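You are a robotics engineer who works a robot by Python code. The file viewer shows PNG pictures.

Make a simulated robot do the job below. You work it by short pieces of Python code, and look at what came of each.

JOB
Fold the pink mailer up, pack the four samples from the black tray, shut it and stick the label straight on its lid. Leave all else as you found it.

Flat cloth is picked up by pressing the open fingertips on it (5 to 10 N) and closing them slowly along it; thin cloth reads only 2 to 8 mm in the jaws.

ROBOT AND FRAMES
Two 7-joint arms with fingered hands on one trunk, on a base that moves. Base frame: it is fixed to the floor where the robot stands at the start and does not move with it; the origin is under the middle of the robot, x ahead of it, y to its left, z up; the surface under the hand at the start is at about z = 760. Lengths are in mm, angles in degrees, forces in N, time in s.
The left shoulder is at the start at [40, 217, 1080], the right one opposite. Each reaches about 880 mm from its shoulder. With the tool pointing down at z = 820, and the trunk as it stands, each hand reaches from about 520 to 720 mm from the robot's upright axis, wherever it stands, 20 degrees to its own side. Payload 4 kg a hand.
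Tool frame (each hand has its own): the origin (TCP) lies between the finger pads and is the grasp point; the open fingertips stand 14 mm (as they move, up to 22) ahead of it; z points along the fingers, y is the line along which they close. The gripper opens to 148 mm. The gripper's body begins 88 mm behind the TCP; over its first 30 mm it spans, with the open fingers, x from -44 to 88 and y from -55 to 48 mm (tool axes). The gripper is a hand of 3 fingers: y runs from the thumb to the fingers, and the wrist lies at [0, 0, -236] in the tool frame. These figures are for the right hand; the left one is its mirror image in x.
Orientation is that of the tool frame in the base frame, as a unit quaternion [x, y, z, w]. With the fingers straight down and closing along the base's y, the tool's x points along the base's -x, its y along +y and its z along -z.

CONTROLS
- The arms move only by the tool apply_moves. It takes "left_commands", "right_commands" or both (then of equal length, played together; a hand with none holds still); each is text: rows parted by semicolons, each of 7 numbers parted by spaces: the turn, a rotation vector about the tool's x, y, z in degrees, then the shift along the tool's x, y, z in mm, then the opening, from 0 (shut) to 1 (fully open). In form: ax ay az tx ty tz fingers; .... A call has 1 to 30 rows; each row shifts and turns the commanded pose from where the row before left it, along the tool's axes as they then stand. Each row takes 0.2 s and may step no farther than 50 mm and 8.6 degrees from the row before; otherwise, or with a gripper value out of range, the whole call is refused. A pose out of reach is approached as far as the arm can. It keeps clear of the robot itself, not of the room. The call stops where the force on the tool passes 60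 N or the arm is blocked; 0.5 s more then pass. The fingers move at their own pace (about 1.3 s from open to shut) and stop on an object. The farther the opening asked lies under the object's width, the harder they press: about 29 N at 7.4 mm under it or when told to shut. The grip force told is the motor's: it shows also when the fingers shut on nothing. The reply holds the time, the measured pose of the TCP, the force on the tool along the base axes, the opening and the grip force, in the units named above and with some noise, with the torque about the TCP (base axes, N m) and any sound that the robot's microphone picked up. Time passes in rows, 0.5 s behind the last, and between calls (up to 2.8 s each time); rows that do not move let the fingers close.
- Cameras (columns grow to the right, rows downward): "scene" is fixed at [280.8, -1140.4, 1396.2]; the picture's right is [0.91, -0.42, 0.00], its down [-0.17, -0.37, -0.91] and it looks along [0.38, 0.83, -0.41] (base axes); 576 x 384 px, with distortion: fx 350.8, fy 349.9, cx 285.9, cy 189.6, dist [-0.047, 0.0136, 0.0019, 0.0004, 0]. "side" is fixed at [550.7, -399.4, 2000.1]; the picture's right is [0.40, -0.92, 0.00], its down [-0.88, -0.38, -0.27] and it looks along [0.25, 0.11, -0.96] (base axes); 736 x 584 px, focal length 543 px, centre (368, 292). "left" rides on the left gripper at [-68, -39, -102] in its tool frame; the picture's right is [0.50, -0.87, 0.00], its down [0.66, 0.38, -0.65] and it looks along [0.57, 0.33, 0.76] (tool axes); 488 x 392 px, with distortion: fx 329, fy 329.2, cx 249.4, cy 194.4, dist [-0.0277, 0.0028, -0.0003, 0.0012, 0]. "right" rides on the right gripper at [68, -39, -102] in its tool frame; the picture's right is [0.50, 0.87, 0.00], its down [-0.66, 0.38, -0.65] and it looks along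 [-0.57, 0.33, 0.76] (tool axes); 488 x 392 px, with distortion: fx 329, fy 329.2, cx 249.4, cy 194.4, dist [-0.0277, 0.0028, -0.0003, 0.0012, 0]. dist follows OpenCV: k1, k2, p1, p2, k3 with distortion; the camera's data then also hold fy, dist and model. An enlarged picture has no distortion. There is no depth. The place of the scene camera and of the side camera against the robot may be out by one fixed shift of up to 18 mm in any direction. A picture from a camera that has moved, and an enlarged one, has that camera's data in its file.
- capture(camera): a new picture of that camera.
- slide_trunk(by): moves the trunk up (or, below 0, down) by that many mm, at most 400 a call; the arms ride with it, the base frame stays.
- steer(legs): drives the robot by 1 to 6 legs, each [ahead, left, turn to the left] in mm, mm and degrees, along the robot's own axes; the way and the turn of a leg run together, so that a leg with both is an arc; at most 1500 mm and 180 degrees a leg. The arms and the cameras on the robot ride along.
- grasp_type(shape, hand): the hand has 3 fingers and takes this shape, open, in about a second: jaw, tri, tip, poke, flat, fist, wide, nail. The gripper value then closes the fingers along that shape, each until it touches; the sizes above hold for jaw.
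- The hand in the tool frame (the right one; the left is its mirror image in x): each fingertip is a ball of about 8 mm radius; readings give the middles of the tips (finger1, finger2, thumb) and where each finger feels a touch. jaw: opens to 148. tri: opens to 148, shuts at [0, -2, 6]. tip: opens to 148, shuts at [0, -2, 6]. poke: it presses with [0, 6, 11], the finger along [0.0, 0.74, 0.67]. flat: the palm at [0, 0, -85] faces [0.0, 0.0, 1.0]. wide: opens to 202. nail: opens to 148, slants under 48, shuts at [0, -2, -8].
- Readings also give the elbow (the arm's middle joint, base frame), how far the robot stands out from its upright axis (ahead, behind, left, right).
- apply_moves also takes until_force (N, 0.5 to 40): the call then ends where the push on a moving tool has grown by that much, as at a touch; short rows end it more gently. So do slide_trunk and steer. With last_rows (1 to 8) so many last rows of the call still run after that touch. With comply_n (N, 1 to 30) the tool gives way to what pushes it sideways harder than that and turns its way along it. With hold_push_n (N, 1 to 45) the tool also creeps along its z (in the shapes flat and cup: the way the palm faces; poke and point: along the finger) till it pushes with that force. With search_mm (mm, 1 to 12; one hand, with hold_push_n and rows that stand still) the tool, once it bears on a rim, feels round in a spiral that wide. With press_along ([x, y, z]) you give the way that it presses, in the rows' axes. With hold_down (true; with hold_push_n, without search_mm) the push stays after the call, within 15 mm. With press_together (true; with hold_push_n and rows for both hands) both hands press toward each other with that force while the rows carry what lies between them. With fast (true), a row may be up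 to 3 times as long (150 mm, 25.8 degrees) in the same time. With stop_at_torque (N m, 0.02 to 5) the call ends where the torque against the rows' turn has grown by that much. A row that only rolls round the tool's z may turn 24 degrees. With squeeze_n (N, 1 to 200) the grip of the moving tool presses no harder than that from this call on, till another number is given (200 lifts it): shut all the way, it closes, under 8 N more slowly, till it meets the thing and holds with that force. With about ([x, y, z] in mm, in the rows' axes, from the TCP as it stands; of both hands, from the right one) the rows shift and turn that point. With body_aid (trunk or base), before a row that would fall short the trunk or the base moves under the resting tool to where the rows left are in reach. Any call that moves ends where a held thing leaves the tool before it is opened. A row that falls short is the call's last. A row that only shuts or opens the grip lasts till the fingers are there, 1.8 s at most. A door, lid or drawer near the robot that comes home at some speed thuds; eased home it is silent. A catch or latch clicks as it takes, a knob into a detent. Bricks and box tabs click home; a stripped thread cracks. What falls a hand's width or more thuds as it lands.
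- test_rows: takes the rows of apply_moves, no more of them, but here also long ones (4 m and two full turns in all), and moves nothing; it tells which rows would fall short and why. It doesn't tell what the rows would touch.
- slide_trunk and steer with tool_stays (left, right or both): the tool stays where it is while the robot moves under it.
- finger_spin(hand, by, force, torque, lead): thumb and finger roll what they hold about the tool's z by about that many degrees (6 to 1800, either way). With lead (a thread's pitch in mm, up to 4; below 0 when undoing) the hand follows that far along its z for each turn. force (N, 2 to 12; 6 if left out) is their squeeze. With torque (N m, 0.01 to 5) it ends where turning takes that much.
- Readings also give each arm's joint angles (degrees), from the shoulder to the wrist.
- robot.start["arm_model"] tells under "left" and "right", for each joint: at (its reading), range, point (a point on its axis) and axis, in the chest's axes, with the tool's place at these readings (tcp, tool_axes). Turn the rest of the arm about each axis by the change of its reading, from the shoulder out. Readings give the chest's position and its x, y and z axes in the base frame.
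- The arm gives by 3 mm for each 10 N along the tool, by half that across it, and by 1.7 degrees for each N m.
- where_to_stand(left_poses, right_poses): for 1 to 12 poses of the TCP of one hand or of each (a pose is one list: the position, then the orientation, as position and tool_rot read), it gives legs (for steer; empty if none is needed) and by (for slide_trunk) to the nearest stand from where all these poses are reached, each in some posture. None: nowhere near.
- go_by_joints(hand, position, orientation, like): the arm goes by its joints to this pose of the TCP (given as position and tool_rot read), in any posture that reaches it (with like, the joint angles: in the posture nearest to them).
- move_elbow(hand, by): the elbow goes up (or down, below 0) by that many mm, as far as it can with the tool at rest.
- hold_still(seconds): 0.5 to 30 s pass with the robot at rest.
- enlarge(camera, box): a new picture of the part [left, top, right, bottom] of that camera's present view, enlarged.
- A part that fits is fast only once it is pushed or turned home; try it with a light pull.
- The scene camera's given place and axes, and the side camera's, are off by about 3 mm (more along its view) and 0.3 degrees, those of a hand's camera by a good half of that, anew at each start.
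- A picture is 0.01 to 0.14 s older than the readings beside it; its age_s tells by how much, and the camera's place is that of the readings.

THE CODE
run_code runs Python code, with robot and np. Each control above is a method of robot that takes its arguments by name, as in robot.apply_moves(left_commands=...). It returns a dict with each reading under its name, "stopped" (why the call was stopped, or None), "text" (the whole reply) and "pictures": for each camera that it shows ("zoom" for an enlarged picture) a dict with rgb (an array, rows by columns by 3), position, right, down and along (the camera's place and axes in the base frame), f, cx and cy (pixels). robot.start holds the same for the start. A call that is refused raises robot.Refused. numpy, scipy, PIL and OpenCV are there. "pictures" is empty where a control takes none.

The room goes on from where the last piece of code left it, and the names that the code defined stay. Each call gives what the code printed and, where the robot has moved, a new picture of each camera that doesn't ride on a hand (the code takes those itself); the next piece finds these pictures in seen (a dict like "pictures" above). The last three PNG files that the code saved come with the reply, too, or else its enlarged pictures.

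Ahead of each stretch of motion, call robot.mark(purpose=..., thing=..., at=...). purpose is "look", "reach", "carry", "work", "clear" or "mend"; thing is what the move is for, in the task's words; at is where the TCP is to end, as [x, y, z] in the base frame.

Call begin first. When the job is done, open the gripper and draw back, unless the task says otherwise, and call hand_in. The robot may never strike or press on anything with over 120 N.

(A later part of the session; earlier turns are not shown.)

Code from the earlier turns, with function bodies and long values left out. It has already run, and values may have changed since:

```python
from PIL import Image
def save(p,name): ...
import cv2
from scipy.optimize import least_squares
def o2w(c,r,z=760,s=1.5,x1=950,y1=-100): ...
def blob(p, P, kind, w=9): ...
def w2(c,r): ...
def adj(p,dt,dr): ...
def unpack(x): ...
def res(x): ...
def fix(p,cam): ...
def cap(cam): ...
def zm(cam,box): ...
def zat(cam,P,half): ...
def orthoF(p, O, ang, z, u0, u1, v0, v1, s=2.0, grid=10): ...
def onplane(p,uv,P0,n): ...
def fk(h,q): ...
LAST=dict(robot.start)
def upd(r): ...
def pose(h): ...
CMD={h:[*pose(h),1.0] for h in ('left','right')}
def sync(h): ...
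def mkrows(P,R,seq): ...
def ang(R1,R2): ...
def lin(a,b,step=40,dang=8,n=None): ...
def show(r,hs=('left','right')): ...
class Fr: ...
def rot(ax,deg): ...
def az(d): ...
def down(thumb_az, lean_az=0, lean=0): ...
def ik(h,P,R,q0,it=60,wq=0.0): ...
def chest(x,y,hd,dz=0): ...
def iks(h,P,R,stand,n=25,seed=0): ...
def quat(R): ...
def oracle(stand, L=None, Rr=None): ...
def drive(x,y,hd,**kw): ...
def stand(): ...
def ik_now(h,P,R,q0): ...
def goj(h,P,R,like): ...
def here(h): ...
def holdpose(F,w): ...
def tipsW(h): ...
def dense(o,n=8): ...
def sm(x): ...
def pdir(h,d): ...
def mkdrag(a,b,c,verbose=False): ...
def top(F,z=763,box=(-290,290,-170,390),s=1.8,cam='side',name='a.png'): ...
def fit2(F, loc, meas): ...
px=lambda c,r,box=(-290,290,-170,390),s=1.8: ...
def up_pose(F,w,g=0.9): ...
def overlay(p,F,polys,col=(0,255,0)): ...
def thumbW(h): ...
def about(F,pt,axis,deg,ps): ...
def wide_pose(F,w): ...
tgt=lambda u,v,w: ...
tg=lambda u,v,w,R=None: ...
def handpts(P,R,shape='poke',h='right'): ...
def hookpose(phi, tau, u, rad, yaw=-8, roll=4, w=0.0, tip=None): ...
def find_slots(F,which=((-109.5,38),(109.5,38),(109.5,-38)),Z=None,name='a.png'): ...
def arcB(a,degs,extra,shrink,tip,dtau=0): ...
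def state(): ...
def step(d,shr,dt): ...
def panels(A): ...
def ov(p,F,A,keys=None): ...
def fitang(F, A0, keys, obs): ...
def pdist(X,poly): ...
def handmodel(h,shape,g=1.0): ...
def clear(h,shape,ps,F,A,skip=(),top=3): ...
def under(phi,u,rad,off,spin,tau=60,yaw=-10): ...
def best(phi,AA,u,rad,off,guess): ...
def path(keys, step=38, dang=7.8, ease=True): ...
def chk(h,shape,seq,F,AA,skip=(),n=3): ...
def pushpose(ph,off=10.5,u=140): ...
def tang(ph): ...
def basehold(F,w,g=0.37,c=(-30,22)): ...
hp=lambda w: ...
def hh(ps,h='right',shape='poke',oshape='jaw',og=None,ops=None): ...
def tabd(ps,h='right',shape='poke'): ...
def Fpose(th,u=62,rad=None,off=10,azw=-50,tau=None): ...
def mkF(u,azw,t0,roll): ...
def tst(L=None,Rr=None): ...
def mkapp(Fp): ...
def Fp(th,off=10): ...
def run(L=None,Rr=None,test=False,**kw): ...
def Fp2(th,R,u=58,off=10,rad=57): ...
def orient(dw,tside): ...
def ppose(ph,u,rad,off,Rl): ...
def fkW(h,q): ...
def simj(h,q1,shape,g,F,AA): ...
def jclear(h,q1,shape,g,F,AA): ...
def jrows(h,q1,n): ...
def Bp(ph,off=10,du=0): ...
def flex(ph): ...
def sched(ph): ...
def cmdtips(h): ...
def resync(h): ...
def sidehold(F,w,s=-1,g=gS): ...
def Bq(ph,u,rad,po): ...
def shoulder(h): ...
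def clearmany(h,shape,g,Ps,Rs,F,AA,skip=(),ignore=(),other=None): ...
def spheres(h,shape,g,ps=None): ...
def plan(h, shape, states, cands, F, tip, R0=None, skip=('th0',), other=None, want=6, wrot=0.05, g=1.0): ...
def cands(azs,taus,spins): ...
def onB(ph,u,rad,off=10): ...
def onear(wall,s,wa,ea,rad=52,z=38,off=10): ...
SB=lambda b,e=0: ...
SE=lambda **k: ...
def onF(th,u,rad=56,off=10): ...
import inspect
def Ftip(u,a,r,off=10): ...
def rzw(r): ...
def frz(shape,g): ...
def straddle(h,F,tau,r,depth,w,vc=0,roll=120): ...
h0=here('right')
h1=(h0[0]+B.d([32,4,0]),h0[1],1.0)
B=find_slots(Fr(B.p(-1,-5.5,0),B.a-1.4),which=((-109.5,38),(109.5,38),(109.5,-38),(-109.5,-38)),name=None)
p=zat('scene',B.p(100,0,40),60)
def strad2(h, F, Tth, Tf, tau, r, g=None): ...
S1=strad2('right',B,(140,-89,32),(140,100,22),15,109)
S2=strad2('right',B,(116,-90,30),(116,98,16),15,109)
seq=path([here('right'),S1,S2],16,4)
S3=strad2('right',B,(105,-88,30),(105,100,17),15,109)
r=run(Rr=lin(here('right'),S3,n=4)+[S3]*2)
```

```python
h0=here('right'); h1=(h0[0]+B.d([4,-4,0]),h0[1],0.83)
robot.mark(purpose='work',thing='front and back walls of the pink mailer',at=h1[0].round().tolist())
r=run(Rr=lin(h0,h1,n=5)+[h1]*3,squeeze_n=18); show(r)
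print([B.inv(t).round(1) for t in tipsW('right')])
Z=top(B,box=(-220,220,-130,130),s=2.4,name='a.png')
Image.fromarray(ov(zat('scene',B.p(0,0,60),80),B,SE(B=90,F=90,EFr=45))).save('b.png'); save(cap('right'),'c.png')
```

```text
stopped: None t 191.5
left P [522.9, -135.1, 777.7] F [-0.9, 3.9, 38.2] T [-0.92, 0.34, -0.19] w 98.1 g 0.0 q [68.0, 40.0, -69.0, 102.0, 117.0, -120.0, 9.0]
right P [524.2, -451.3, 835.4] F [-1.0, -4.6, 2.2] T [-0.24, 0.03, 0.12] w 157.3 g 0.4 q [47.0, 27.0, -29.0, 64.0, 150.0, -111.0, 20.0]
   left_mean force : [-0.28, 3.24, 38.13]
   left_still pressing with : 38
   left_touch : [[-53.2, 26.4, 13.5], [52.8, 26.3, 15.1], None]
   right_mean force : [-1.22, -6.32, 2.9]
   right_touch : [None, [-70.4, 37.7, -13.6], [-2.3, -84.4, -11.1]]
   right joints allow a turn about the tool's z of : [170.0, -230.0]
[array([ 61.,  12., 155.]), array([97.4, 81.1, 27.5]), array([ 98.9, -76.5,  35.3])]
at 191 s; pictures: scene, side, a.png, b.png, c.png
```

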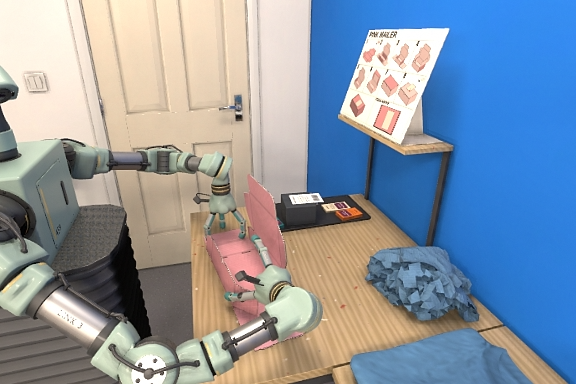

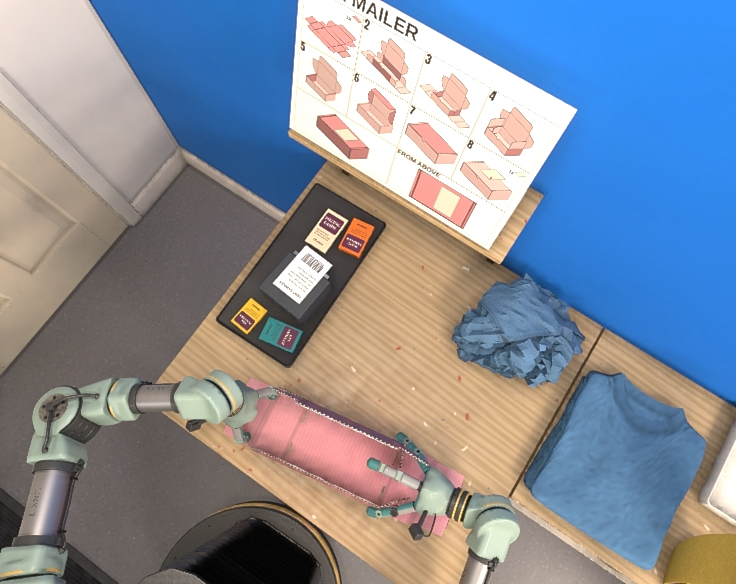

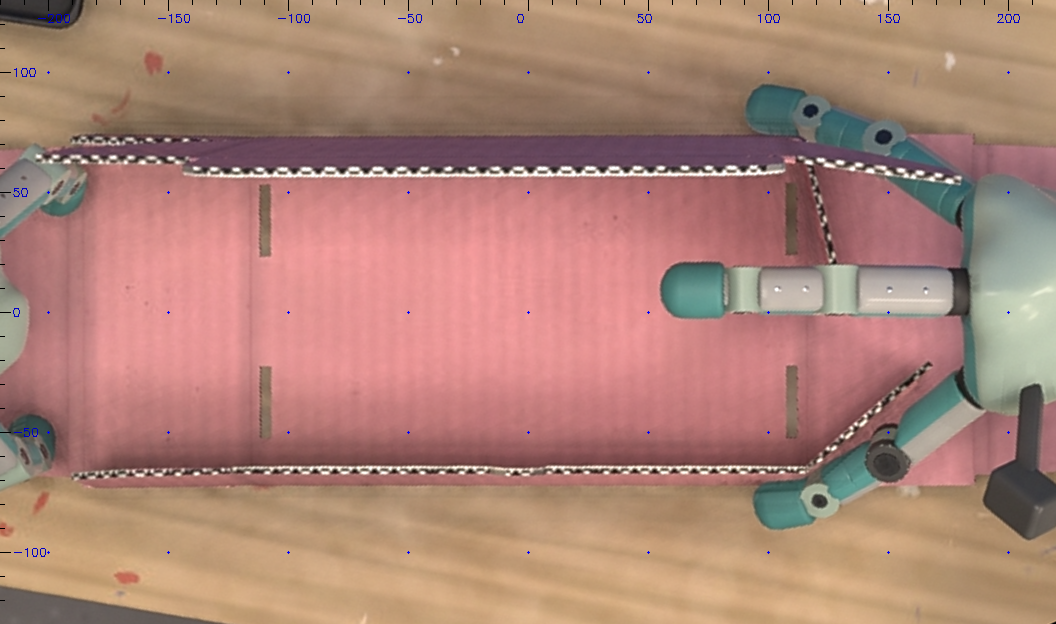

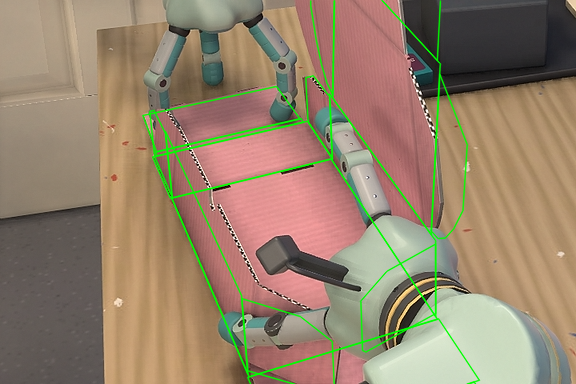

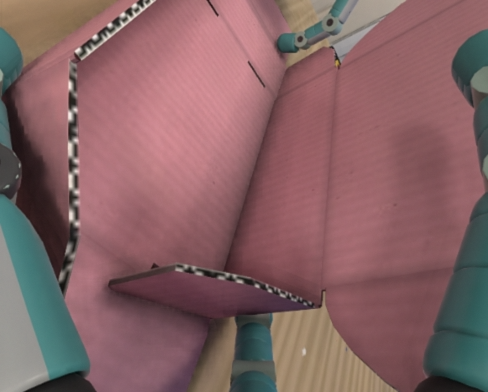

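```python
A={'B':91,'L':2,'F':90,'Wr':6,'EBr':75,'EFr':42}
def pairpose(h,F,mid,r,tl=0,tf=0,shape='wide'):
    # hand upright, thumb outward (to its own side); mid = middle of the two finger tips; tl leans the wrist outward, tf to the front
    s=1 if h=='right' else -1
    Rm=rot('u',tf)@rot('v',s*tl)@down(0 if s>0 else 180)
    return (F.p(np.array(mid,float)-Rm@np.array([0,r/2,rzw(r)])),F.R(Rm),(r-8)/(101 if shape=='wide' else 74))
def eartip(e,rad,off=11.):
    e=np.radians(e); return 113+rad*np.cos(e)+off*np.sin(e),72-rad*np.sin(e)+off*np.cos(e)
ps=pairpose('left',B,(-200,0,52),104,10,10); print((B.M.T@ps[1]).round(2))
EL=[]
for e,rad,tl,tf,w in ((0,55,5,0,50),(30,54,8,2,48),(60,51,10,5,48),(90,48,10,8,50),(120,47,8,8,52),(145,47,5,6,53),(160,47,3,5,53)):
    u,x=eartip(e,rad); r_=x/0.866+(7 if e==0 else 0); ps=pairpose('left',B,(-u,0,w),r_,tl,tf); EL.append(ps)
    print(e,round(u),round(r_),clear('left','wide',ps,B,SE(EBl=e,EFl=e),top=2),clear('left','wide',ps,B,SE(EBl=e,EFl=e),skip=('f10','f20','f11.0','f21.0'),top=2))
print(pose('left')[0],[B.inv(t).round(1) for t in tipsW('left')],(B.M.T@pose('left')[1]).round(2))
```

```text
[[ 0.    0.98  0.17]
 [ 0.98 -0.03  0.17]
 [ 0.17  0.17 -0.97]]
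0 168 103 [(-0.2, 'f10.5', 'EFl'), (0.7, 'f20.5', 'EBl')] [(15.3, 'f21.5', 'EBl'), (15.4, 'f11.5', 'EFl')]
30 165 63 [(0.5, 'f10.0', 'EFl'), (0.6, 'f10.5', 'EFl')] [(9.7, 'f22.0', 'Wl'), (15.5, 'f22.3', 'Wl')]
60 148 38 [(0.4, 'f10.0', 'EFl'), (0.6, 'f20.5', 'EBl')] [(9.4, 'f22.0', 'Wl'), (11.9, 'f11.5', 'EFl')]
90 124 28 [(-3.1, 'f11.0', 'EFl'), (-2.1, 'f10.5', 'EFl')] [(4.1, 'f11.5', 'EFl'), (15.6, 'f21.5', 'EBl')]
120 99 30 [(-8.3, 'f11.0', 'EFl'), (-5.2, 'f10.5', 'EFl')] [(4.7, 'f11.5', 'EFl'), (15.6, 'f22.0', 'L')]
145 81 42 [(-7.3, 'f11.0', 'EFl'), (-6.2, 'f10.5', 'EFl')] [(8.6, 'f11.5', 'EFl'), (9.1, 'f22.0', 'L')]
160 73 53 [(-4.8, 'f10.5', 'EFl'), (-4.6, 'f11.0', 'EFl')] [(5.0, 'f22.0', 'L'), (7.1, 'f21.5', 'L')]
[ 522.9 -135.1  777.7] [array([-205.5,  -50.8,   11.5]), array([-195.2,   46.6,   11.5]), array([-286.2,    8.7,    8.7])] [[ 0.13  0.99  0.04]
 [ 0.99 -0.13 -0.  ]
 [ 0.    0.04 -1.  ]]
at 191 s; pictures: none, as the robot has not moved
```

```python
def pclear(h,shape,ps,F,AA,panel,pre=''):
    L,N=handmodel(h,shape,ps[2]); k=[i for i,n in enumerate(N) if n.startswith(pre)]; X=(ps[0]+L[k,:3]@ps[1].T-F.O)@F.M
    return (pdist(X,panels(AA)[panel])-L[k,3]-1.0).min()
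def earpass(h,F,AA,rows):
    s=1 if h=='right' else -1; n='r' if s>0 else 'l'; out=[]
    for e,rad,tl,tf,w in rows:
        u,x=eartip(e,rad); A2={**AA,'EB'+n:e,'EF'+n:e}
        if e>=75 and e<=105:
            f=lambda p:[pclear(h,'wide',pairpose(h,F,(s*p[0],0,w),x/0.866,tl,tf),F,A2,k+n,'f') for k in ('EB','EF')]
            p=least_squares(f,[u+3]).x; out.append(pairpose(h,F,(s*p[0],0,w),x/0.866,tl,tf)); print(e,p.round(1),round(x/0.866)); continue
        f=lambda p:[pclear(h,'wide',pairpose(h,F,(s*u,p[1],w),p[0],tl,tf),F,A2,k+n,'f') for k in ('EB','EF')]
        p=least_squares(f,[x/0.866+(3 if e<90 else -3),0]).x; out.append(pairpose(h,F,(s*u,p[1],w),p[0],tl,tf))
        print(e,round(u),p.round(1),clear(h,'wide',out[-1],F,A2,skip=('f10','f20','f11.0','f21.0'),top=1))
    return out
EL=earpass('left',B,A,((0,55,5,0,50),(30,52,8,1,51),(60,49,10,4,52),(90,46,10,6,54),(120,45,8,6,55),(145,45,5,5,56),(162,45,3,4,56)))
print(resync('left'),resync('right'))
l0=here('left'); L1=pairpose('left',B,(-205,0,30),62,2,0); L2=pairpose('left',B,(-200,0,50),107,5,0); L3=pairpose('left',B,(-168,0,50),107,5,0)
sl=path([l0,L1,L2],14,4)+[L2]*2
r0=here('right'); r1=(r0[0]+B.d([2,-2.6,0]),r0[1],0.865)
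sr=[(r0[0],r0[1],0.83)]+[(p[0],p[1],0.865) for p in lin(r0,r1,n=2)]
chk('left','wide',sl[1:],B,A); print(len(sl),tst(L=sl+[L3]+EL,Rr=sr))
```

```text
0 168 [101.6  -0.5] [(15.8, 'f11.5', 'EFl')]
30 164 [62.3 -0.5] [(7.1, 'f22.0', 'Wl')]
60 147 [37.7 -0.5] [(9.0, 'f22.0', 'Wl')]
90 [125.2] 30
120 100 [20.7  2.8] [(9.0, 'f11.5', 'EFl')]
145 82 [35.4  2. ] [(8.2, 'f22.0', 'L')]
162 74 [50.9  1.2] [(3.1, 'f22.0', 'L')]
[ -2.3   3.1 -20.3] [-0.5  2.5 -1.9]
clearance [(6.4, 'th0.0', 'table', 0), (10.9, 'f10.0', 'EFl', 2), (16.1, 'f21.0', 'EBl', 1)]
7 OK
at 191 s; pictures: scene, side
```

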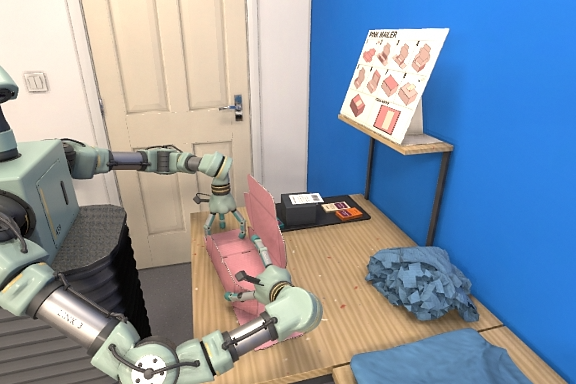

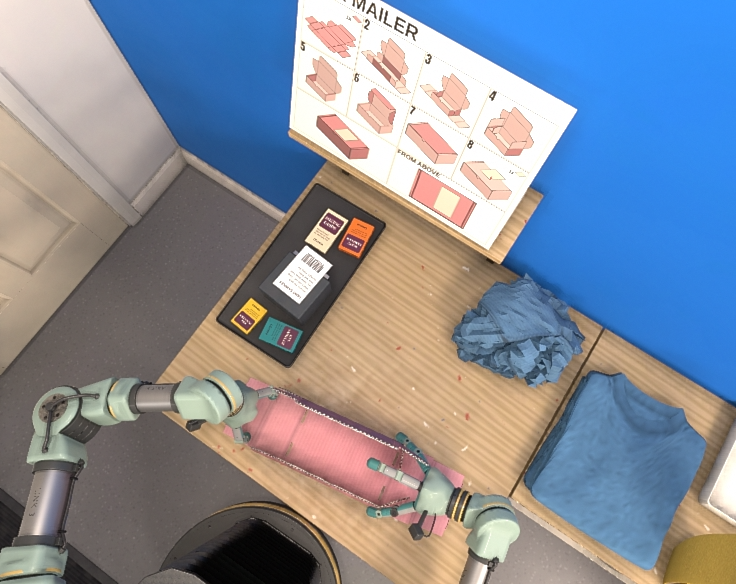

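```python
Lup=(l0[0]+[0,0,24],l0[1],l0[2])
sl=lin(l0,Lup,n=2)+path([Lup,L1,L2],16,4)+[L2]
robot.mark(purpose='reach',thing='left ears of the pink mailer',at=L3[0].round().tolist())
r=run(L=sl,Rr=sr); show(r)
print([B.inv(t).round(1) for t in tipsW('right')],[B.inv(t).round(1) for t in tipsW('left')])
B=find_slots(B,which=((-109.5,38),(109.5,38),(109.5,-38),(-109.5,-38)),name=None)
Z=top(B,box=(-260,220,-130,130),s=2.2,name='a.png')
Image.fromarray(ov(zat('scene',B.p(0,0,60),80),B,A)).save('b.png'); Image.fromarray(ov(cap('left'),B,A)).save('c.png')
```

```text
stopped: None t 193.6
left P [523.1, -110.6, 796.8] F [-0.3, 0.0, -0.8] T [-0.02, 0.0, -0.01] w 200.4 g 0.1 q [71.0, 44.0, -70.0, 105.0, 119.0, -119.0, 16.0]
right P [522.9, -450.2, 833.0] F [-0.4, -1.0, 2.2] T [-0.09, 0.25, 0.14] w 155.8 g 4.0 q [46.0, 27.0, -29.0, 65.0, 150.0, -110.0, 21.0]
   right_touch : [None, [-69.0, 39.9, -8.8], [-3.0, -81.8, -8.5]]
   left joints allow a turn about the tool's z of : [210.0, -170.0]
   right joints allow a turn about the tool's z of : [170.0, -230.0]
[array([ 60.9,   9.5, 139.4]), array([95. , 78.3, 27.2]), array([ 96.9, -75. ,  35. ])] [array([-198.4,  -91.2,   48. ]), array([-200.7,   94.1,   49. ]), array([-360.7,    1.1,   42.4])]
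(-109.5, 38) size 18.0 11.0; (109.5, 38) size 7.0 34.5; (109.5, -38) size 18.0 18.0; (-109.5, -38) size 18.0 37.75; code24:4: RuntimeWarning: Mean of empty slice.
  a=np.array(loc,float); b=np.array(meas,float); ac,bc=a.mean(0),b.mean(0); H=(a-ac).T@(b-bc)
numpy/_core/_methods.py:144: RuntimeWarning: invalid value encountered in scalar divide
  ret = ret.dtype.type(ret / rcount)
Traceback (most recent call last):
  File "code106", line 6, in <module>
    B=find_slots(B,which=((-109.5,38),(109.5,38),(109.5,-38),(-109.5,-38)),name=None)
  File "code48", line 11, in find_slots
    return fit2(F,loc,me)
  File "code24", line 5, in fit2
    th=np.arctan2(H[0,1]-H[1,0],H[0,0]+H[1,1]); R2=np.array([[np.cos(th),-np.sin(th)],[np.sin(th),np.cos(th)]]); t=bc-R2@ac
                  ~^^^^^
IndexError: invalid index to scalar variable.
at 194 s; pictures: scene, side, 485_zoom.png
```

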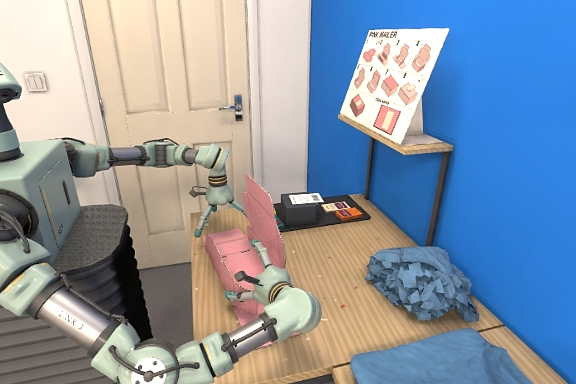

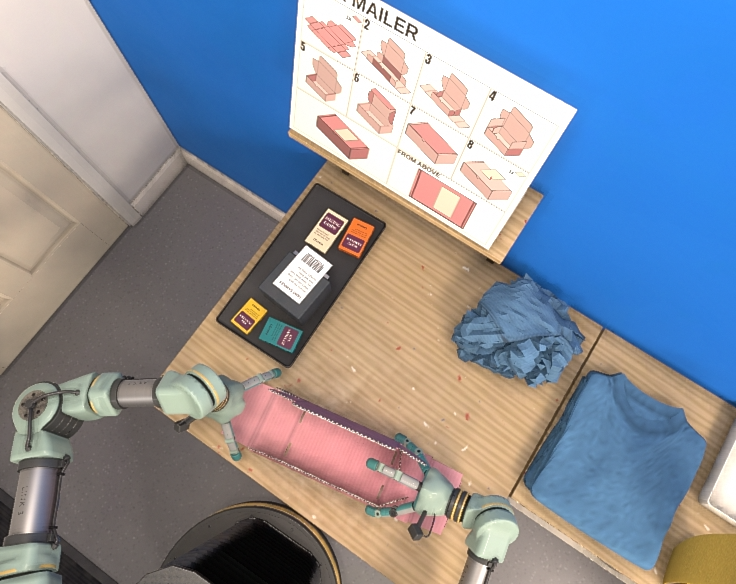

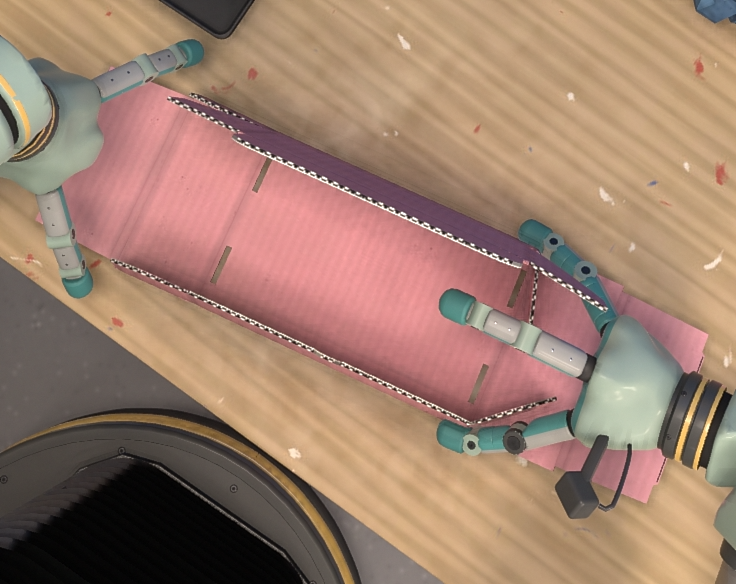

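```python
print(r['text'][:2500])
Z=top(B,box=(-260,220,-130,130),s=2.2,name='a.png')
Image.fromarray(ov(zat('scene',B.p(-40,0,60),70),B,SE(F=99,B=93))).save('b.png'); Image.fromarray(ov(cap('left'),B,SE(F=99,B=93))).save('c.png')
```

```text
clock: 193.6
left_position: [523.1, -110.6, 796.8]
left_tool_rot: [1.0, -0.002, 0.002, 0.025]
left_ft_force: [-0.3, 0.0, -0.8]
left_torque: [-0.02, 0.0, -0.01]
left_width: 200.4
left_grip_force: 0.1
left_shape: wide
left_fingertips: [[-93.0, 54.6, -9.9], [92.4, 53.7, -10.2], [0.5, -107.1, -12.0]]
left_joint angles: [70.9, 44.3, -70.1, 104.7, 119.3, -118.9, 15.7]
left_elbow: [374.2, 139.7, 999.7]
right_position: [522.9, -450.2, 833.0]
right_tool_rot: [0.421, 0.674, 0.512, -0.327]
right_ft_force: [-0.4, -1.0, 2.2]
right_torque: [-0.09, 0.25, 0.14]
right_width: 155.8
right_grip_force: 4.0
right_shape: wide
right_fingertips: [[62.6, 35.4, 6.9], [-72.8, 46.3, 2.0], [0.1, -88.7, 1.2]]
right_touch: [-, [-69.0, 39.9, -8.8], [-3.0, -81.8, -8.5]]
right_joint angles: [46.5, 27.3, -28.6, 65.4, 149.7, -110.2, 21.0]
right_elbow: [241.7, -670.3, 868.3]
left joints allow a turn about the tool's z of: [210.0, -170.0]
right joints allow a turn about the tool's z of: [170.0, -230.0]
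trunk travel left (down, up): [-247.0, 258.0]
robot x, y, heading: [2.6, -260.4, -8.6]
stands out: [641.0, 276.0, 527.0, 446.0]
chest position: [7.5, -260.5, 1077.5]
chest axes: [[0.9887, -0.1495, -0.0044], [0.1495, 0.9888, 0.0001], [0.0043, -0.0007, 1.0]]
at 194 s; pictures: a.png, b.png, c.png
```

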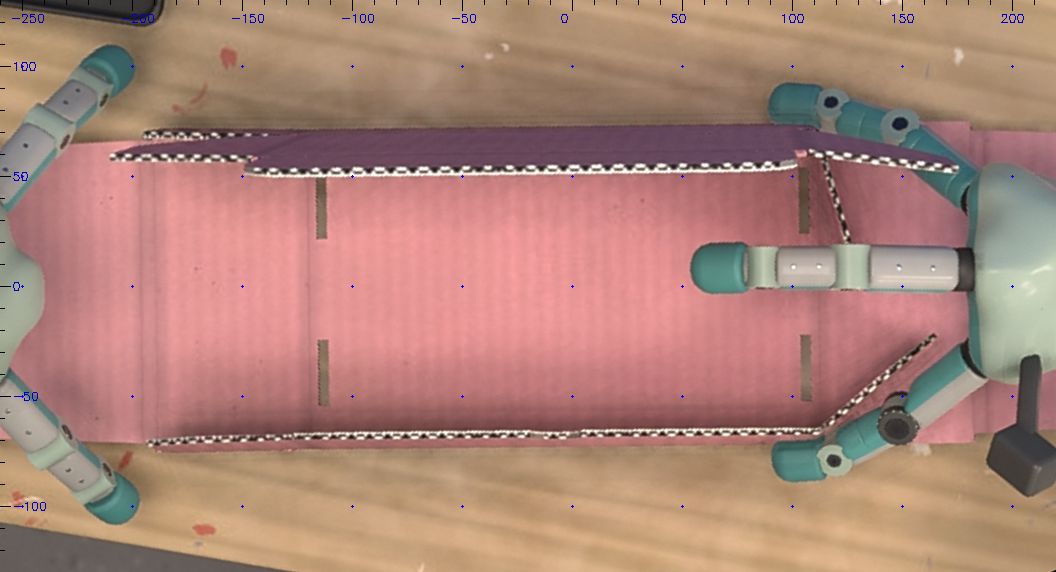

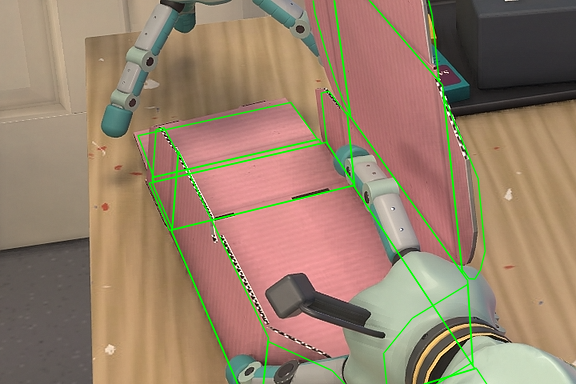

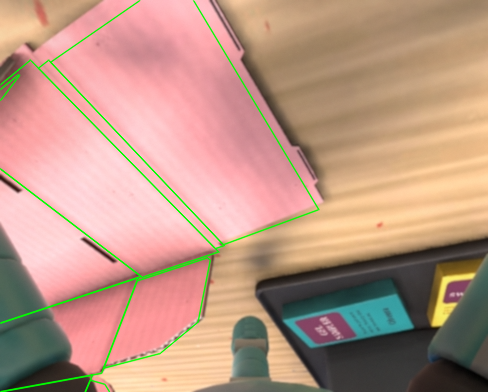

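```python
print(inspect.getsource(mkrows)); print(CMD['right'][2],[p[2] for p in sr]); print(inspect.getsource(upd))
B=find_slots(Fr(B.p(-3.8,0,0),B.a+0.4),which=((-109.5,38),(109.5,38),(109.5,-38),(-109.5,-38)),name=None)
Image.fromarray(ov(cap('right'),B,SE(F=99,B=94))).save('a.png')
Image.fromarray(ov(zat('scene',B.p(110,-50,20),32),B,SE(F=99,B=94))).save('b.png')
print(robot.test_rows(right_commands='0 0 0 0 0 0 0.865')['text'])
```

```text
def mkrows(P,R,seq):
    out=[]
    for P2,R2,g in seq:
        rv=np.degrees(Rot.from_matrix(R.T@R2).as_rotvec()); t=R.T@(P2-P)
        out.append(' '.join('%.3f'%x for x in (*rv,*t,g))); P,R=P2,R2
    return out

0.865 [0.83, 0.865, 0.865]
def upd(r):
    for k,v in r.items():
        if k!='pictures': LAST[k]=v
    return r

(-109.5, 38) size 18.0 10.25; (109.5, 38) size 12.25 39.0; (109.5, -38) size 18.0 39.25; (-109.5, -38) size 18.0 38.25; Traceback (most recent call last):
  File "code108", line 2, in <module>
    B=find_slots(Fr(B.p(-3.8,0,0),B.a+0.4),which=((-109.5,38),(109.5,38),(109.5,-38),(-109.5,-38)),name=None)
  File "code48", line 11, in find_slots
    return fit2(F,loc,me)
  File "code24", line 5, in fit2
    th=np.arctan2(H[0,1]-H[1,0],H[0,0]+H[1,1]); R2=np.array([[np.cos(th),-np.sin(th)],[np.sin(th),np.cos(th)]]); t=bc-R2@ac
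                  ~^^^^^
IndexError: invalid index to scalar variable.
at 194 s; pictures: 493_zoom.png
```

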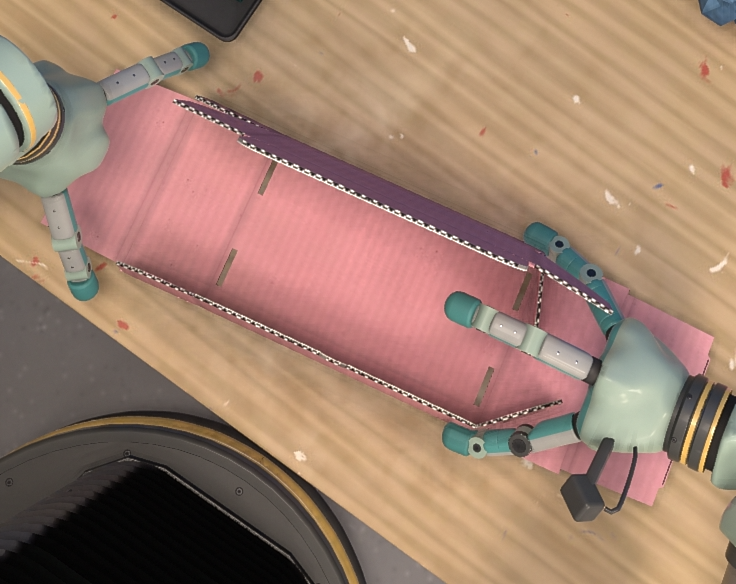

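```python
def find_slots(F,which=((-109.5,38),(109.5,38),(109.5,-38),(-109.5,-38)),Z=None,name=None,du=10,dv=12):
    if Z is None: Z=top(F,box=(-200,200,-150,150),s=2.5,name=name)
    loc=[];me=[]
    for u,v in which:
        s=4; im=orthoF(Z,F.O,F.a,762.5,u-du,u+du,v-15-dv,v+15+dv,s,grid=0).astype(float); im=cv2.GaussianBlur(im,(0,0),2)
        m=(im[...,1]-im[...,2])/im.sum(2); lo=np.median(m); m=(m>lo+0.5*(np.percentile(m,98)-lo)).astype(np.uint8)
        n,lab,stt,cen=cv2.connectedComponentsWithStats(m)
        if n<2: continue
        k=1+np.argmax(stt[1:,4]); c=cen[k]; wd,ht=stt[k,2]/s,stt[k,3]/s; print((u,v),wd,ht,end='; ')
        if wd<10 and 14<ht<35:
            vc=v+15+dv-c[1]/s
            if ht<27: vc-=-np.sign(v)*(30-ht)/2
            loc.append((u,v)); me.append((u-du+c[0]/s,vc))
    if len(loc)<2: print('NO FIT'); return F
    return fit2(F,loc,me)
B=find_slots(Fr(B.p(-3.8,0,0),B.a+0.4))
Image.fromarray(ov(cap('right'),B,SE(F=99,B=94))).save('a.png')
Image.fromarray(ov(zat('scene',B.p(110,-50,20),32),B,SE(F=99,B=94))).save('b.png')
print(robot.test_rows(right_commands='0 0 0 0 0 0 0.865')['text'])
```

```text
(-109.5, 38) 4.5 27.75; (109.5, 38) 4.5 29.5; (109.5, -38) 4.75 29.75; (-109.5, -38) 4.75 29.75; fit [-0.1 -0.3] 0.35 res [0.3 0.4 0.4 0.3]
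every row is in reach
right fingertips at the last pose, as now bent (base frame): [[527.0, -426.0, 901.0], [594.0, -461.0, 789.0], [442.0, -459.0, 796.0]]
at 194 s; pictures: scene, side, a.png, b.png
```

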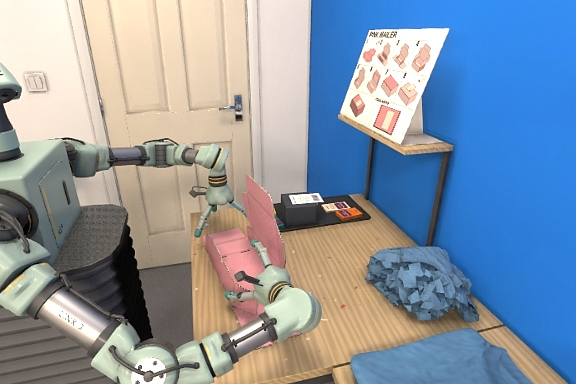

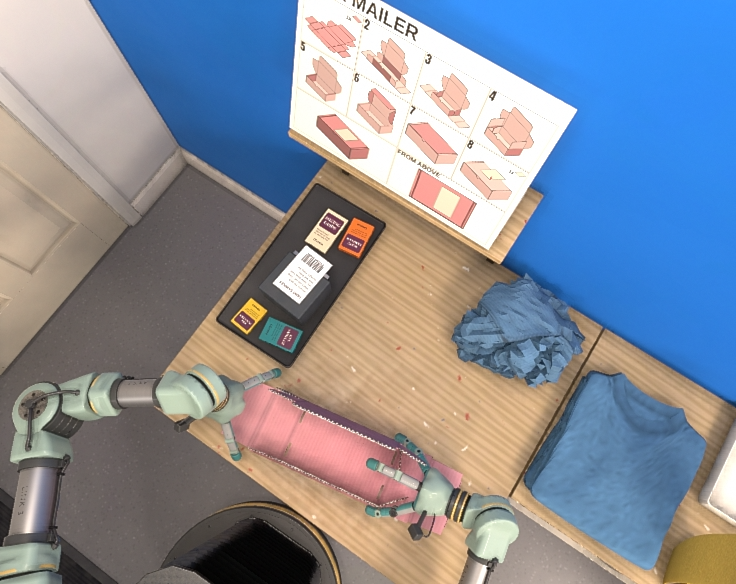

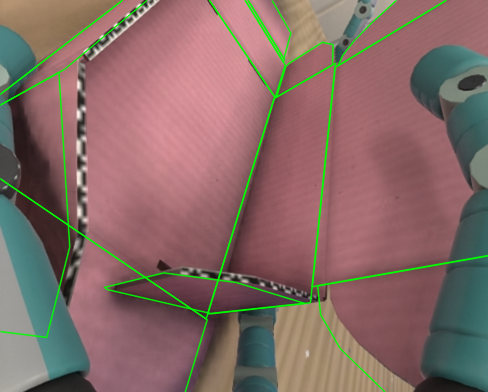

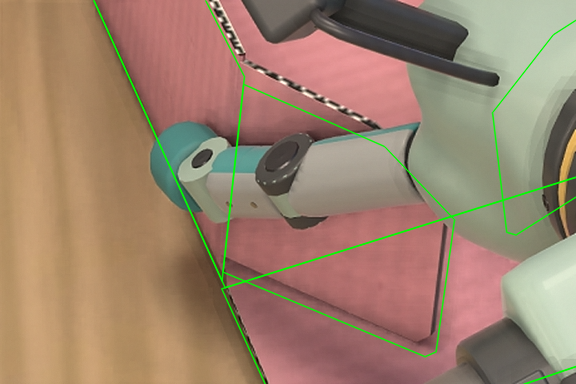

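```python
r0=here('right'); r1=(r0[0]+[0,0,-9],r0[1],r0[2]); L3=pairpose('left',B,(-168,0,50),107,5,0)
r=run(L=lin(here('left'),L3,n=4)+[L3]*2,Rr=lin(r0,r1,n=3),squeeze_n=12); show(r)
print([B.inv(t).round(1) for t in tipsW('right')],[B.inv(t).round(1) for t in tipsW('left')],LAST['right_fingertips'])
B=find_slots(B)
Z=top(B,box=(-260,220,-130,130),s=2.2,name='a.png')
Image.fromarray(ov(zat('scene',B.p(110,-50,20),32),B,SE(F=93,B=92))).save('b.png'); Image.fromarray(ov(cap('right'),B,SE(F=93,B=92))).save('c.png')
```

```text
stopped: None t 195.0
left P [518.1, -139.5, 794.8] F [-0.2, 0.1, -0.5] T [0.0, -0.03, -0.02] w 199.9 g 0.2 q [72.0, 41.0, -72.0, 104.0, 119.0, -118.0, 20.0]
right P [522.3, -450.2, 825.9] F [-1.8, -1.1, 5.0] T [-0.12, 0.14, 0.0] w 161.5 g 0.3 q [46.0, 27.0, -28.0, 65.0, 149.0, -110.0, 20.0]
   left_mean force : [-0.59, -0.07, -0.17]
   right_mean force : [-1.87, -0.93, 4.47]
   right_touch : [None, [-72.7, 40.9, -9.5], [-2.8, -84.9, -10.0]]
   left joints allow a turn about the tool's z of : [210.0, -180.0]
   right joints allow a turn about the tool's z of : [170.0, -230.0]
[array([ 65.2,  11. , 148.7]), array([102.3,  80.8,  17.2]), array([102. , -80. ,  25.9])] [array([-166. ,  -93.9,   45.8]), array([-167.7,   92.6,   46.7]), array([-3.278e+02, -2.000e-01,  4.060e+01])] [[75.5, 44.8, 2.4], [-77.8, 48.3, 0.5], [-0.4, -92.9, -0.4]]
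(-109.5, 38) 4.5 29.25; (109.5, 38) 4.5 29.75; (109.5, -38) 4.75 29.75; (-109.5, -38) 4.75 29.75; fit [-0.9  1.6] -0.19 res [0.3 0.1 0.  0.3]
at 195 s; pictures: scene, side, a.png, b.png, c.png
```

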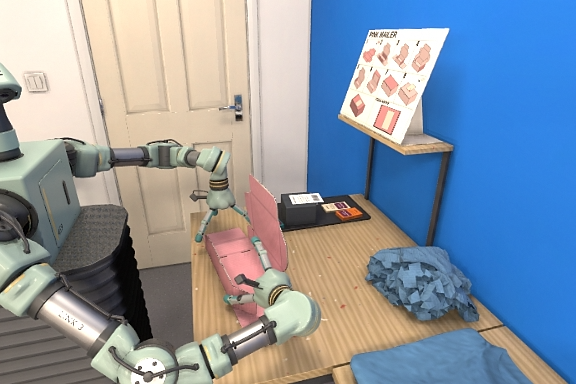

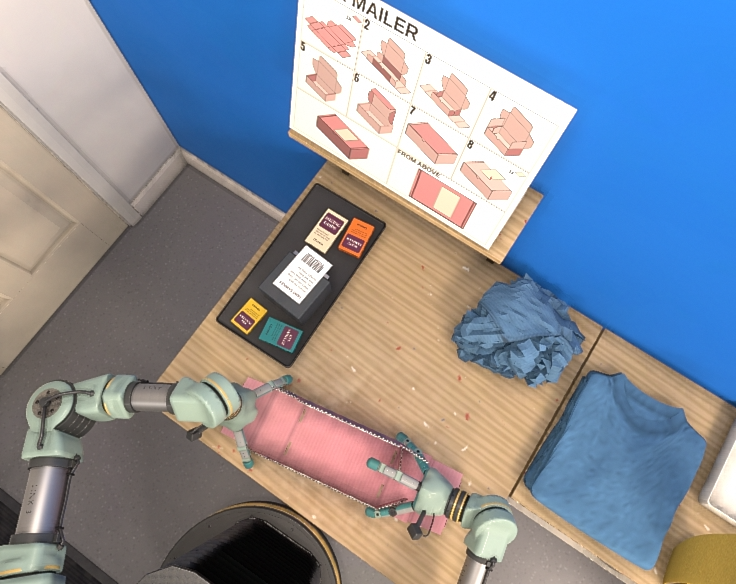

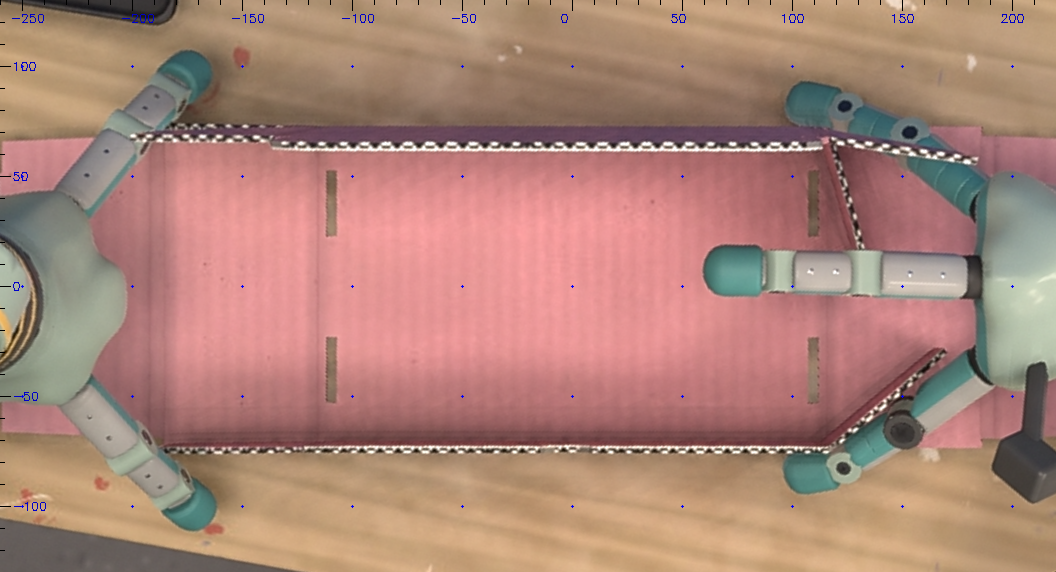

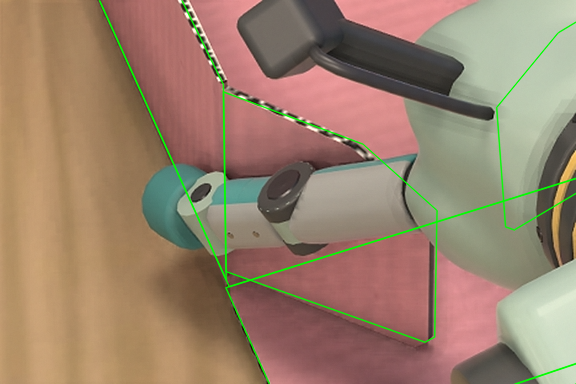

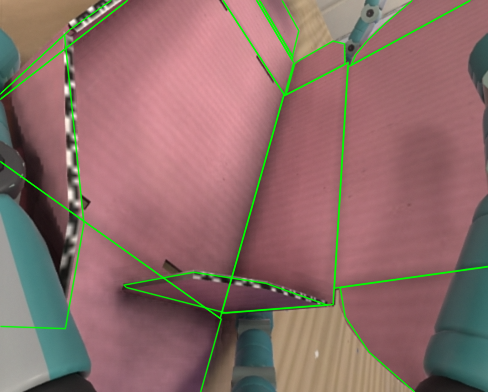

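```python
A={'B':91.5,'L':1,'F':92,'Wr':6,'EBr':75,'EFr':42}
EL=earpass('left',B,A,((0,55,5,0,50),(30,52,8,1,51),(60,49,10,4,52),(90,46,10,6,54),(120,45,8,6,55),(145,45,5,5,56),(162,45,3,4,56)))
seq=[EL[0]]+lin(EL[0],EL[1],n=4)+lin(EL[1],EL[2],n=3)+lin(EL[2],EL[3],n=2)+lin(EL[3],EL[4],n=2)
print(tst(L=seq))
robot.mark(purpose='work',thing='left ears of the pink mailer',at=EL[-1][0].round().tolist())
r=run(L=seq); show(r)
print([B.inv(t).round(1) for t in tipsW('right')],[B.inv(t).round(1) for t in tipsW('left')])
B=find_slots(B)
Z=top(B,box=(-260,220,-130,130),s=2.2,name='a.png')
Image.fromarray(ov(zat('scene',B.p(-100,0,40),40),B,SE(EBl=120,EFl=120),['EBl','EFl','F'])).save('b.png'); Image.fromarray(ov(cap('left'),B,SE(EBl=120,EFl=120))).save('c.png')
```

```text
0 168 [99.7  0.2] [(16.3, 'f11.5', 'EFl')]
30 164 [61.   0.2] [(6.3, 'f22.0', 'Wl')]
60 147 [36.4  0.2] [(8.6, 'f22.0', 'Wl')]
90 [125.2] 30
120 100 [20.5  2.6] [(10.0, 'f11.5', 'EFl')]
145 82 [34.5  2.2] [(8.1, 'f22.0', 'L')]
162 74 [48.8  2. ] [(2.7, 'f22.0', 'L')]
OK
stopped: None t 198.4
left P [525.9, -244.4, 815.4] F [4.8, 11.8, 0.2] T [-0.27, -0.05, 1.0] w 133.3 g 12.0 q [75.0, 28.0, -72.0, 103.0, 113.0, -118.0, 31.0]
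right P [520.9, -455.3, 825.6] F [-3.6, -9.9, 3.4] T [-0.47, 0.22, 0.06] w 167.5 g 0.1 q [46.0, 28.0, -29.0, 65.0, 149.0, -110.0, 21.0]
   left_touch : [[-64.9, 37.6, 6.2], [77.0, 27.2, 2.0], None]
   right_touch : [None, [-70.1, 37.1, -27.3], [-2.8, -88.0, -14.2]]
   left joints allow a turn about the tool's z of : [220.0, -150.0]
[array([ 70.7,   8.1, 148.7]), array([112.9,  80.9,  12.3]), array([110.9, -85.5,  26. ])] [array([-74. , -62.2,  44.9]), array([-96. ,  80.4,  58.3]), array([-169.4,    5.6,   40.5])]
(-109.5, 38) 10.75 22.75; (109.5, 38) 10.25 7.0; (109.5, -38) 12.75 25.75; (-109.5, -38) 10.75 19.0; NO FIT
at 201 s; pictures: scene, side, a.png, b.png, c.png
```

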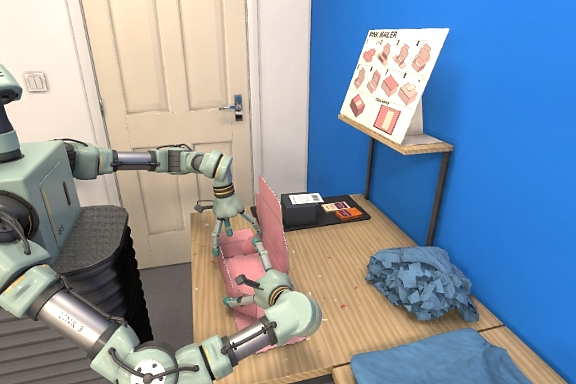

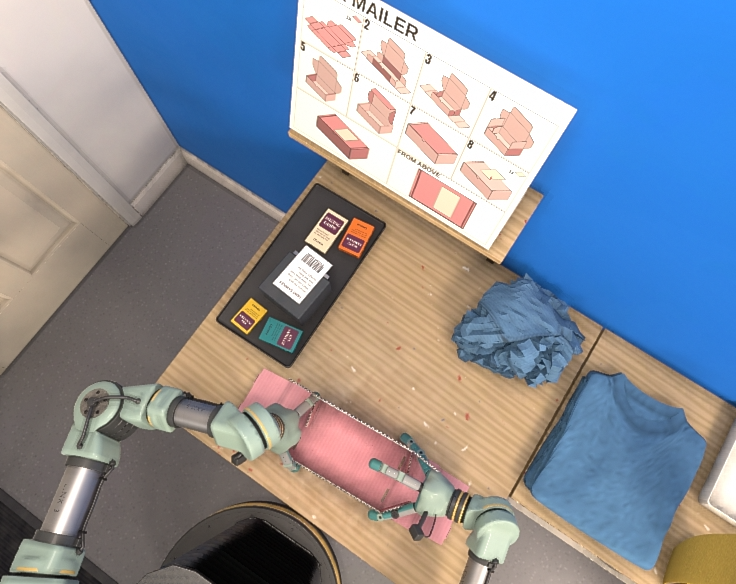

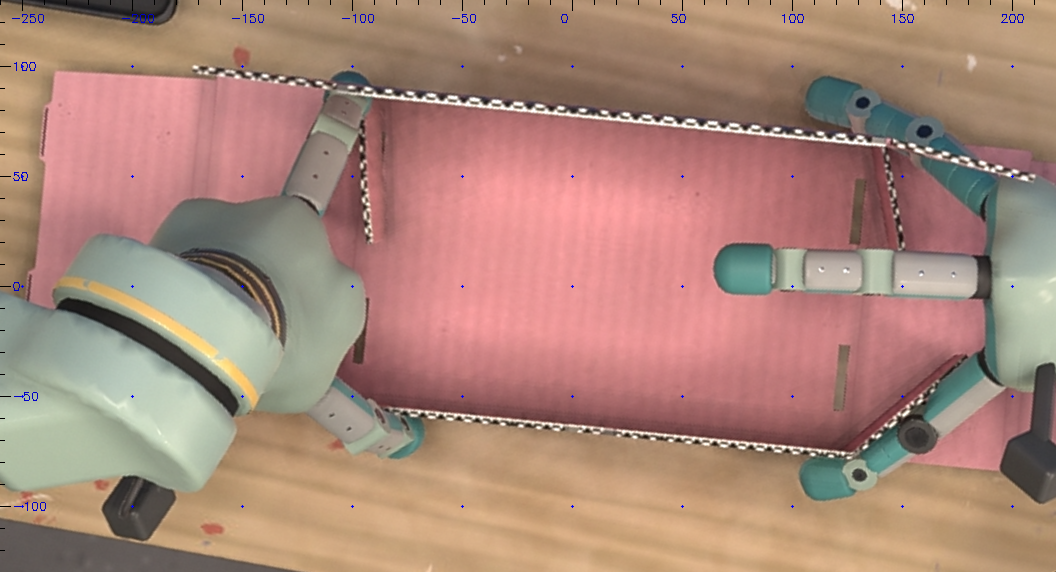

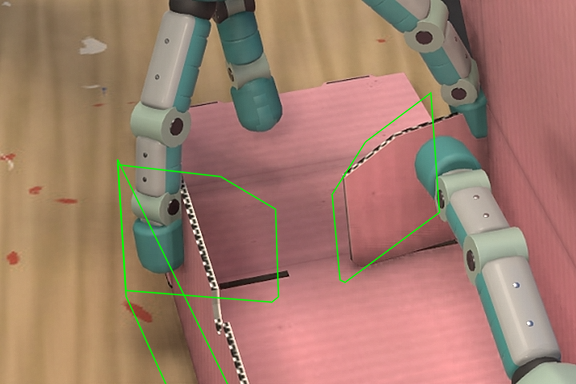

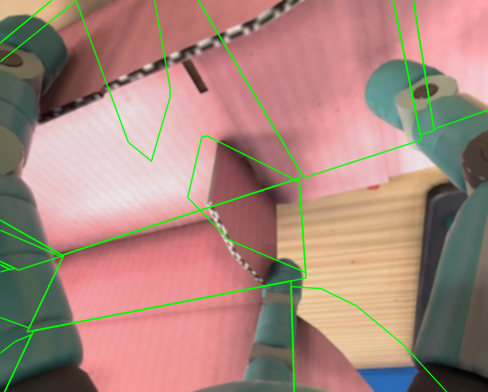

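```python
B=find_slots(fit2(B,[(109.5,38),(109.5,-38)],[(130,34),(122.7,-41.5)]))
print([B.inv(t).round(1) for t in tipsW('right')],[B.inv(t).round(1) for t in tipsW('left')],LAST['left_fingertips'])
Z=top(B,box=(-260,60,-130,130),s=3,name='a.png')
Image.fromarray(ov(zat('scene',B.p(-110,0,40),40),B,SE(EBl=90,EFl=30),['EBl','EFl','F'])).save('b.png'); Image.fromarray(ov(cap('left'),B,SE(EBl=90,EFl=30))).save('c.png')
```

```text
fit [17.4  6.8] -5.52 res [0.1 0.1]
(-109.5, 38) 9.25 46.75; (109.5, 38) 4.75 29.75; (109.5, -38) 5.0 29.5; (-109.5, -38) 11.25 46.75; fit [-0.3 -0. ] -0.09 res [0.3 0.3]
[array([ 53.3,   6.5, 148.7]), array([88.1, 83.1, 12.3]), array([102.4, -82.7,  26. ])] [array([-83.9, -77.6,  44.9]), array([-119.6,   62.2,   58.3]), array([-185.4,  -19.4,   40.5])] [[-69.8, 37.5, 5.8], [74.1, 20.7, 6.7], [0.6, -56.1, 8.0]]
at 206 s; pictures: a.png, b.png, c.png
```

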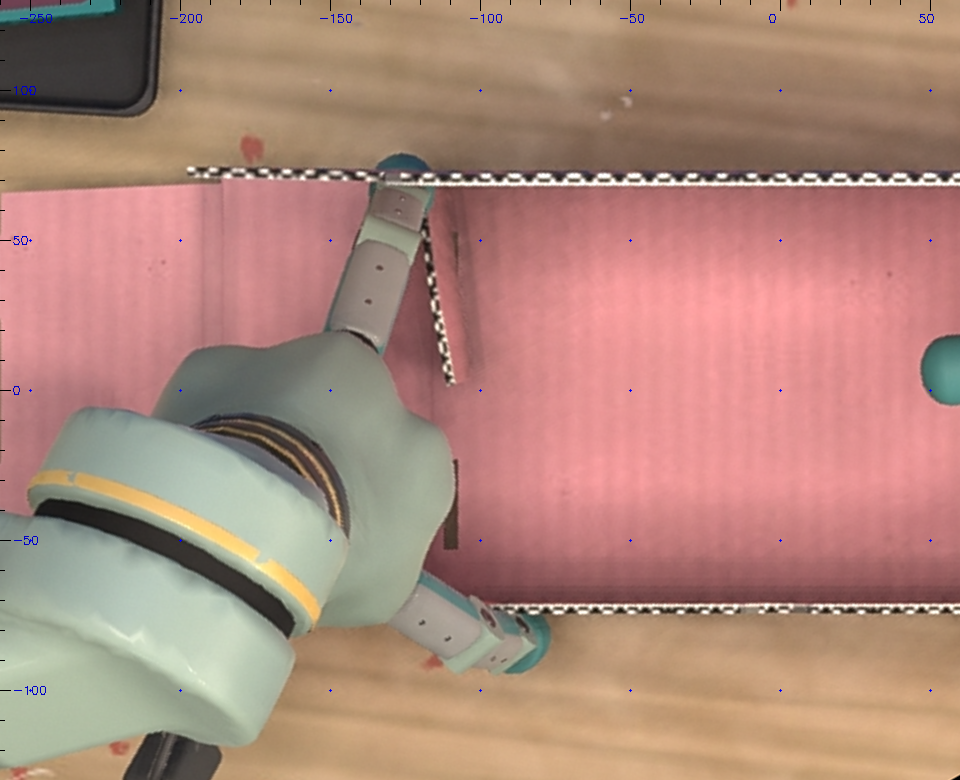

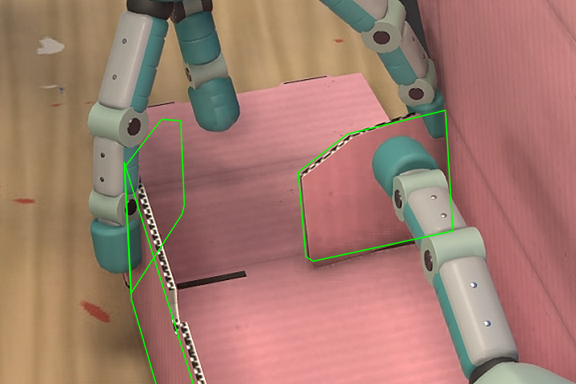

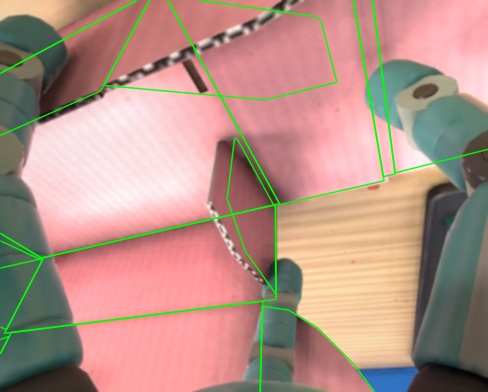

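```python
l0=here('left'); l1=(l0[0]+B.d([-8,0,0]),l0[1],l0[2]); l2=(l0[0]+B.d([-20,0,0]),l0[1],0.82)
robot.mark(purpose='mend',thing='left ears of the pink mailer',at=(l0[0]+B.d([-80,0,0])).round().tolist())
r=run(L=[l1,l2,l2],squeeze_n=200); show(r)
B=find_slots(B,du=14)
print([B.inv(t).round(1) for t in tipsW('right')],[B.inv(t).round(1) for t in tipsW('left')],LAST['left_fingertips'])
Z=top(B,box=(-260,220,-130,130),s=2.2,name='a.png')
Image.fromarray(ov(cap('left'),B,SE(EBl=70,EFl=0))).save('c.png')
```

```text
stopped: None t 207.0
left P [525.6, -225.7, 815.4] F [2.0, 8.3, -0.6] T [-0.08, 0.06, 0.73] w 164.9 g 0.0 q [74.0, 31.0, -72.0, 104.0, 113.0, -118.0, 29.0]
right P [521.5, -453.6, 826.0] F [-1.6, -8.2, 4.3] T [-0.31, 0.08, -0.29] w 167.3 g 0.7 q [46.0, 28.0, -28.0, 66.0, 149.0, -109.0, 20.0]
   left_touch : [None, [84.5, 47.0, 0.7], None]
   right_touch : [None, [-71.3, 39.2, -28.6], [-1.4, -87.0, -13.0]]
   left joints allow a turn about the tool's z of : [220.0, -150.0]
(-109.5, 38) 5.5 28.25; (109.5, 38) 5.0 29.75; (109.5, -38) 5.0 30.0; (-109.5, -38) 4.5 29.25; fit [-5.5  6.2] -1.8 res [8.6 2.2 3.2 4.1]
[array([ 57.6,   2.7, 149.3]), array([91. , 81.4, 13.4]), array([105.6, -84.9,  26.2])] [array([-85.9, -97.5,  50.1]), array([-115.2,   60.5,   68.1]), array([-232.2,  -39.7,   44.5])] [[-78.3, 46.0, 0.6], [83.3, 41.1, -0.7], [-0.1, -90.6, 0.8]]
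at 207 s; pictures: scene, side, a.png, c.png
```

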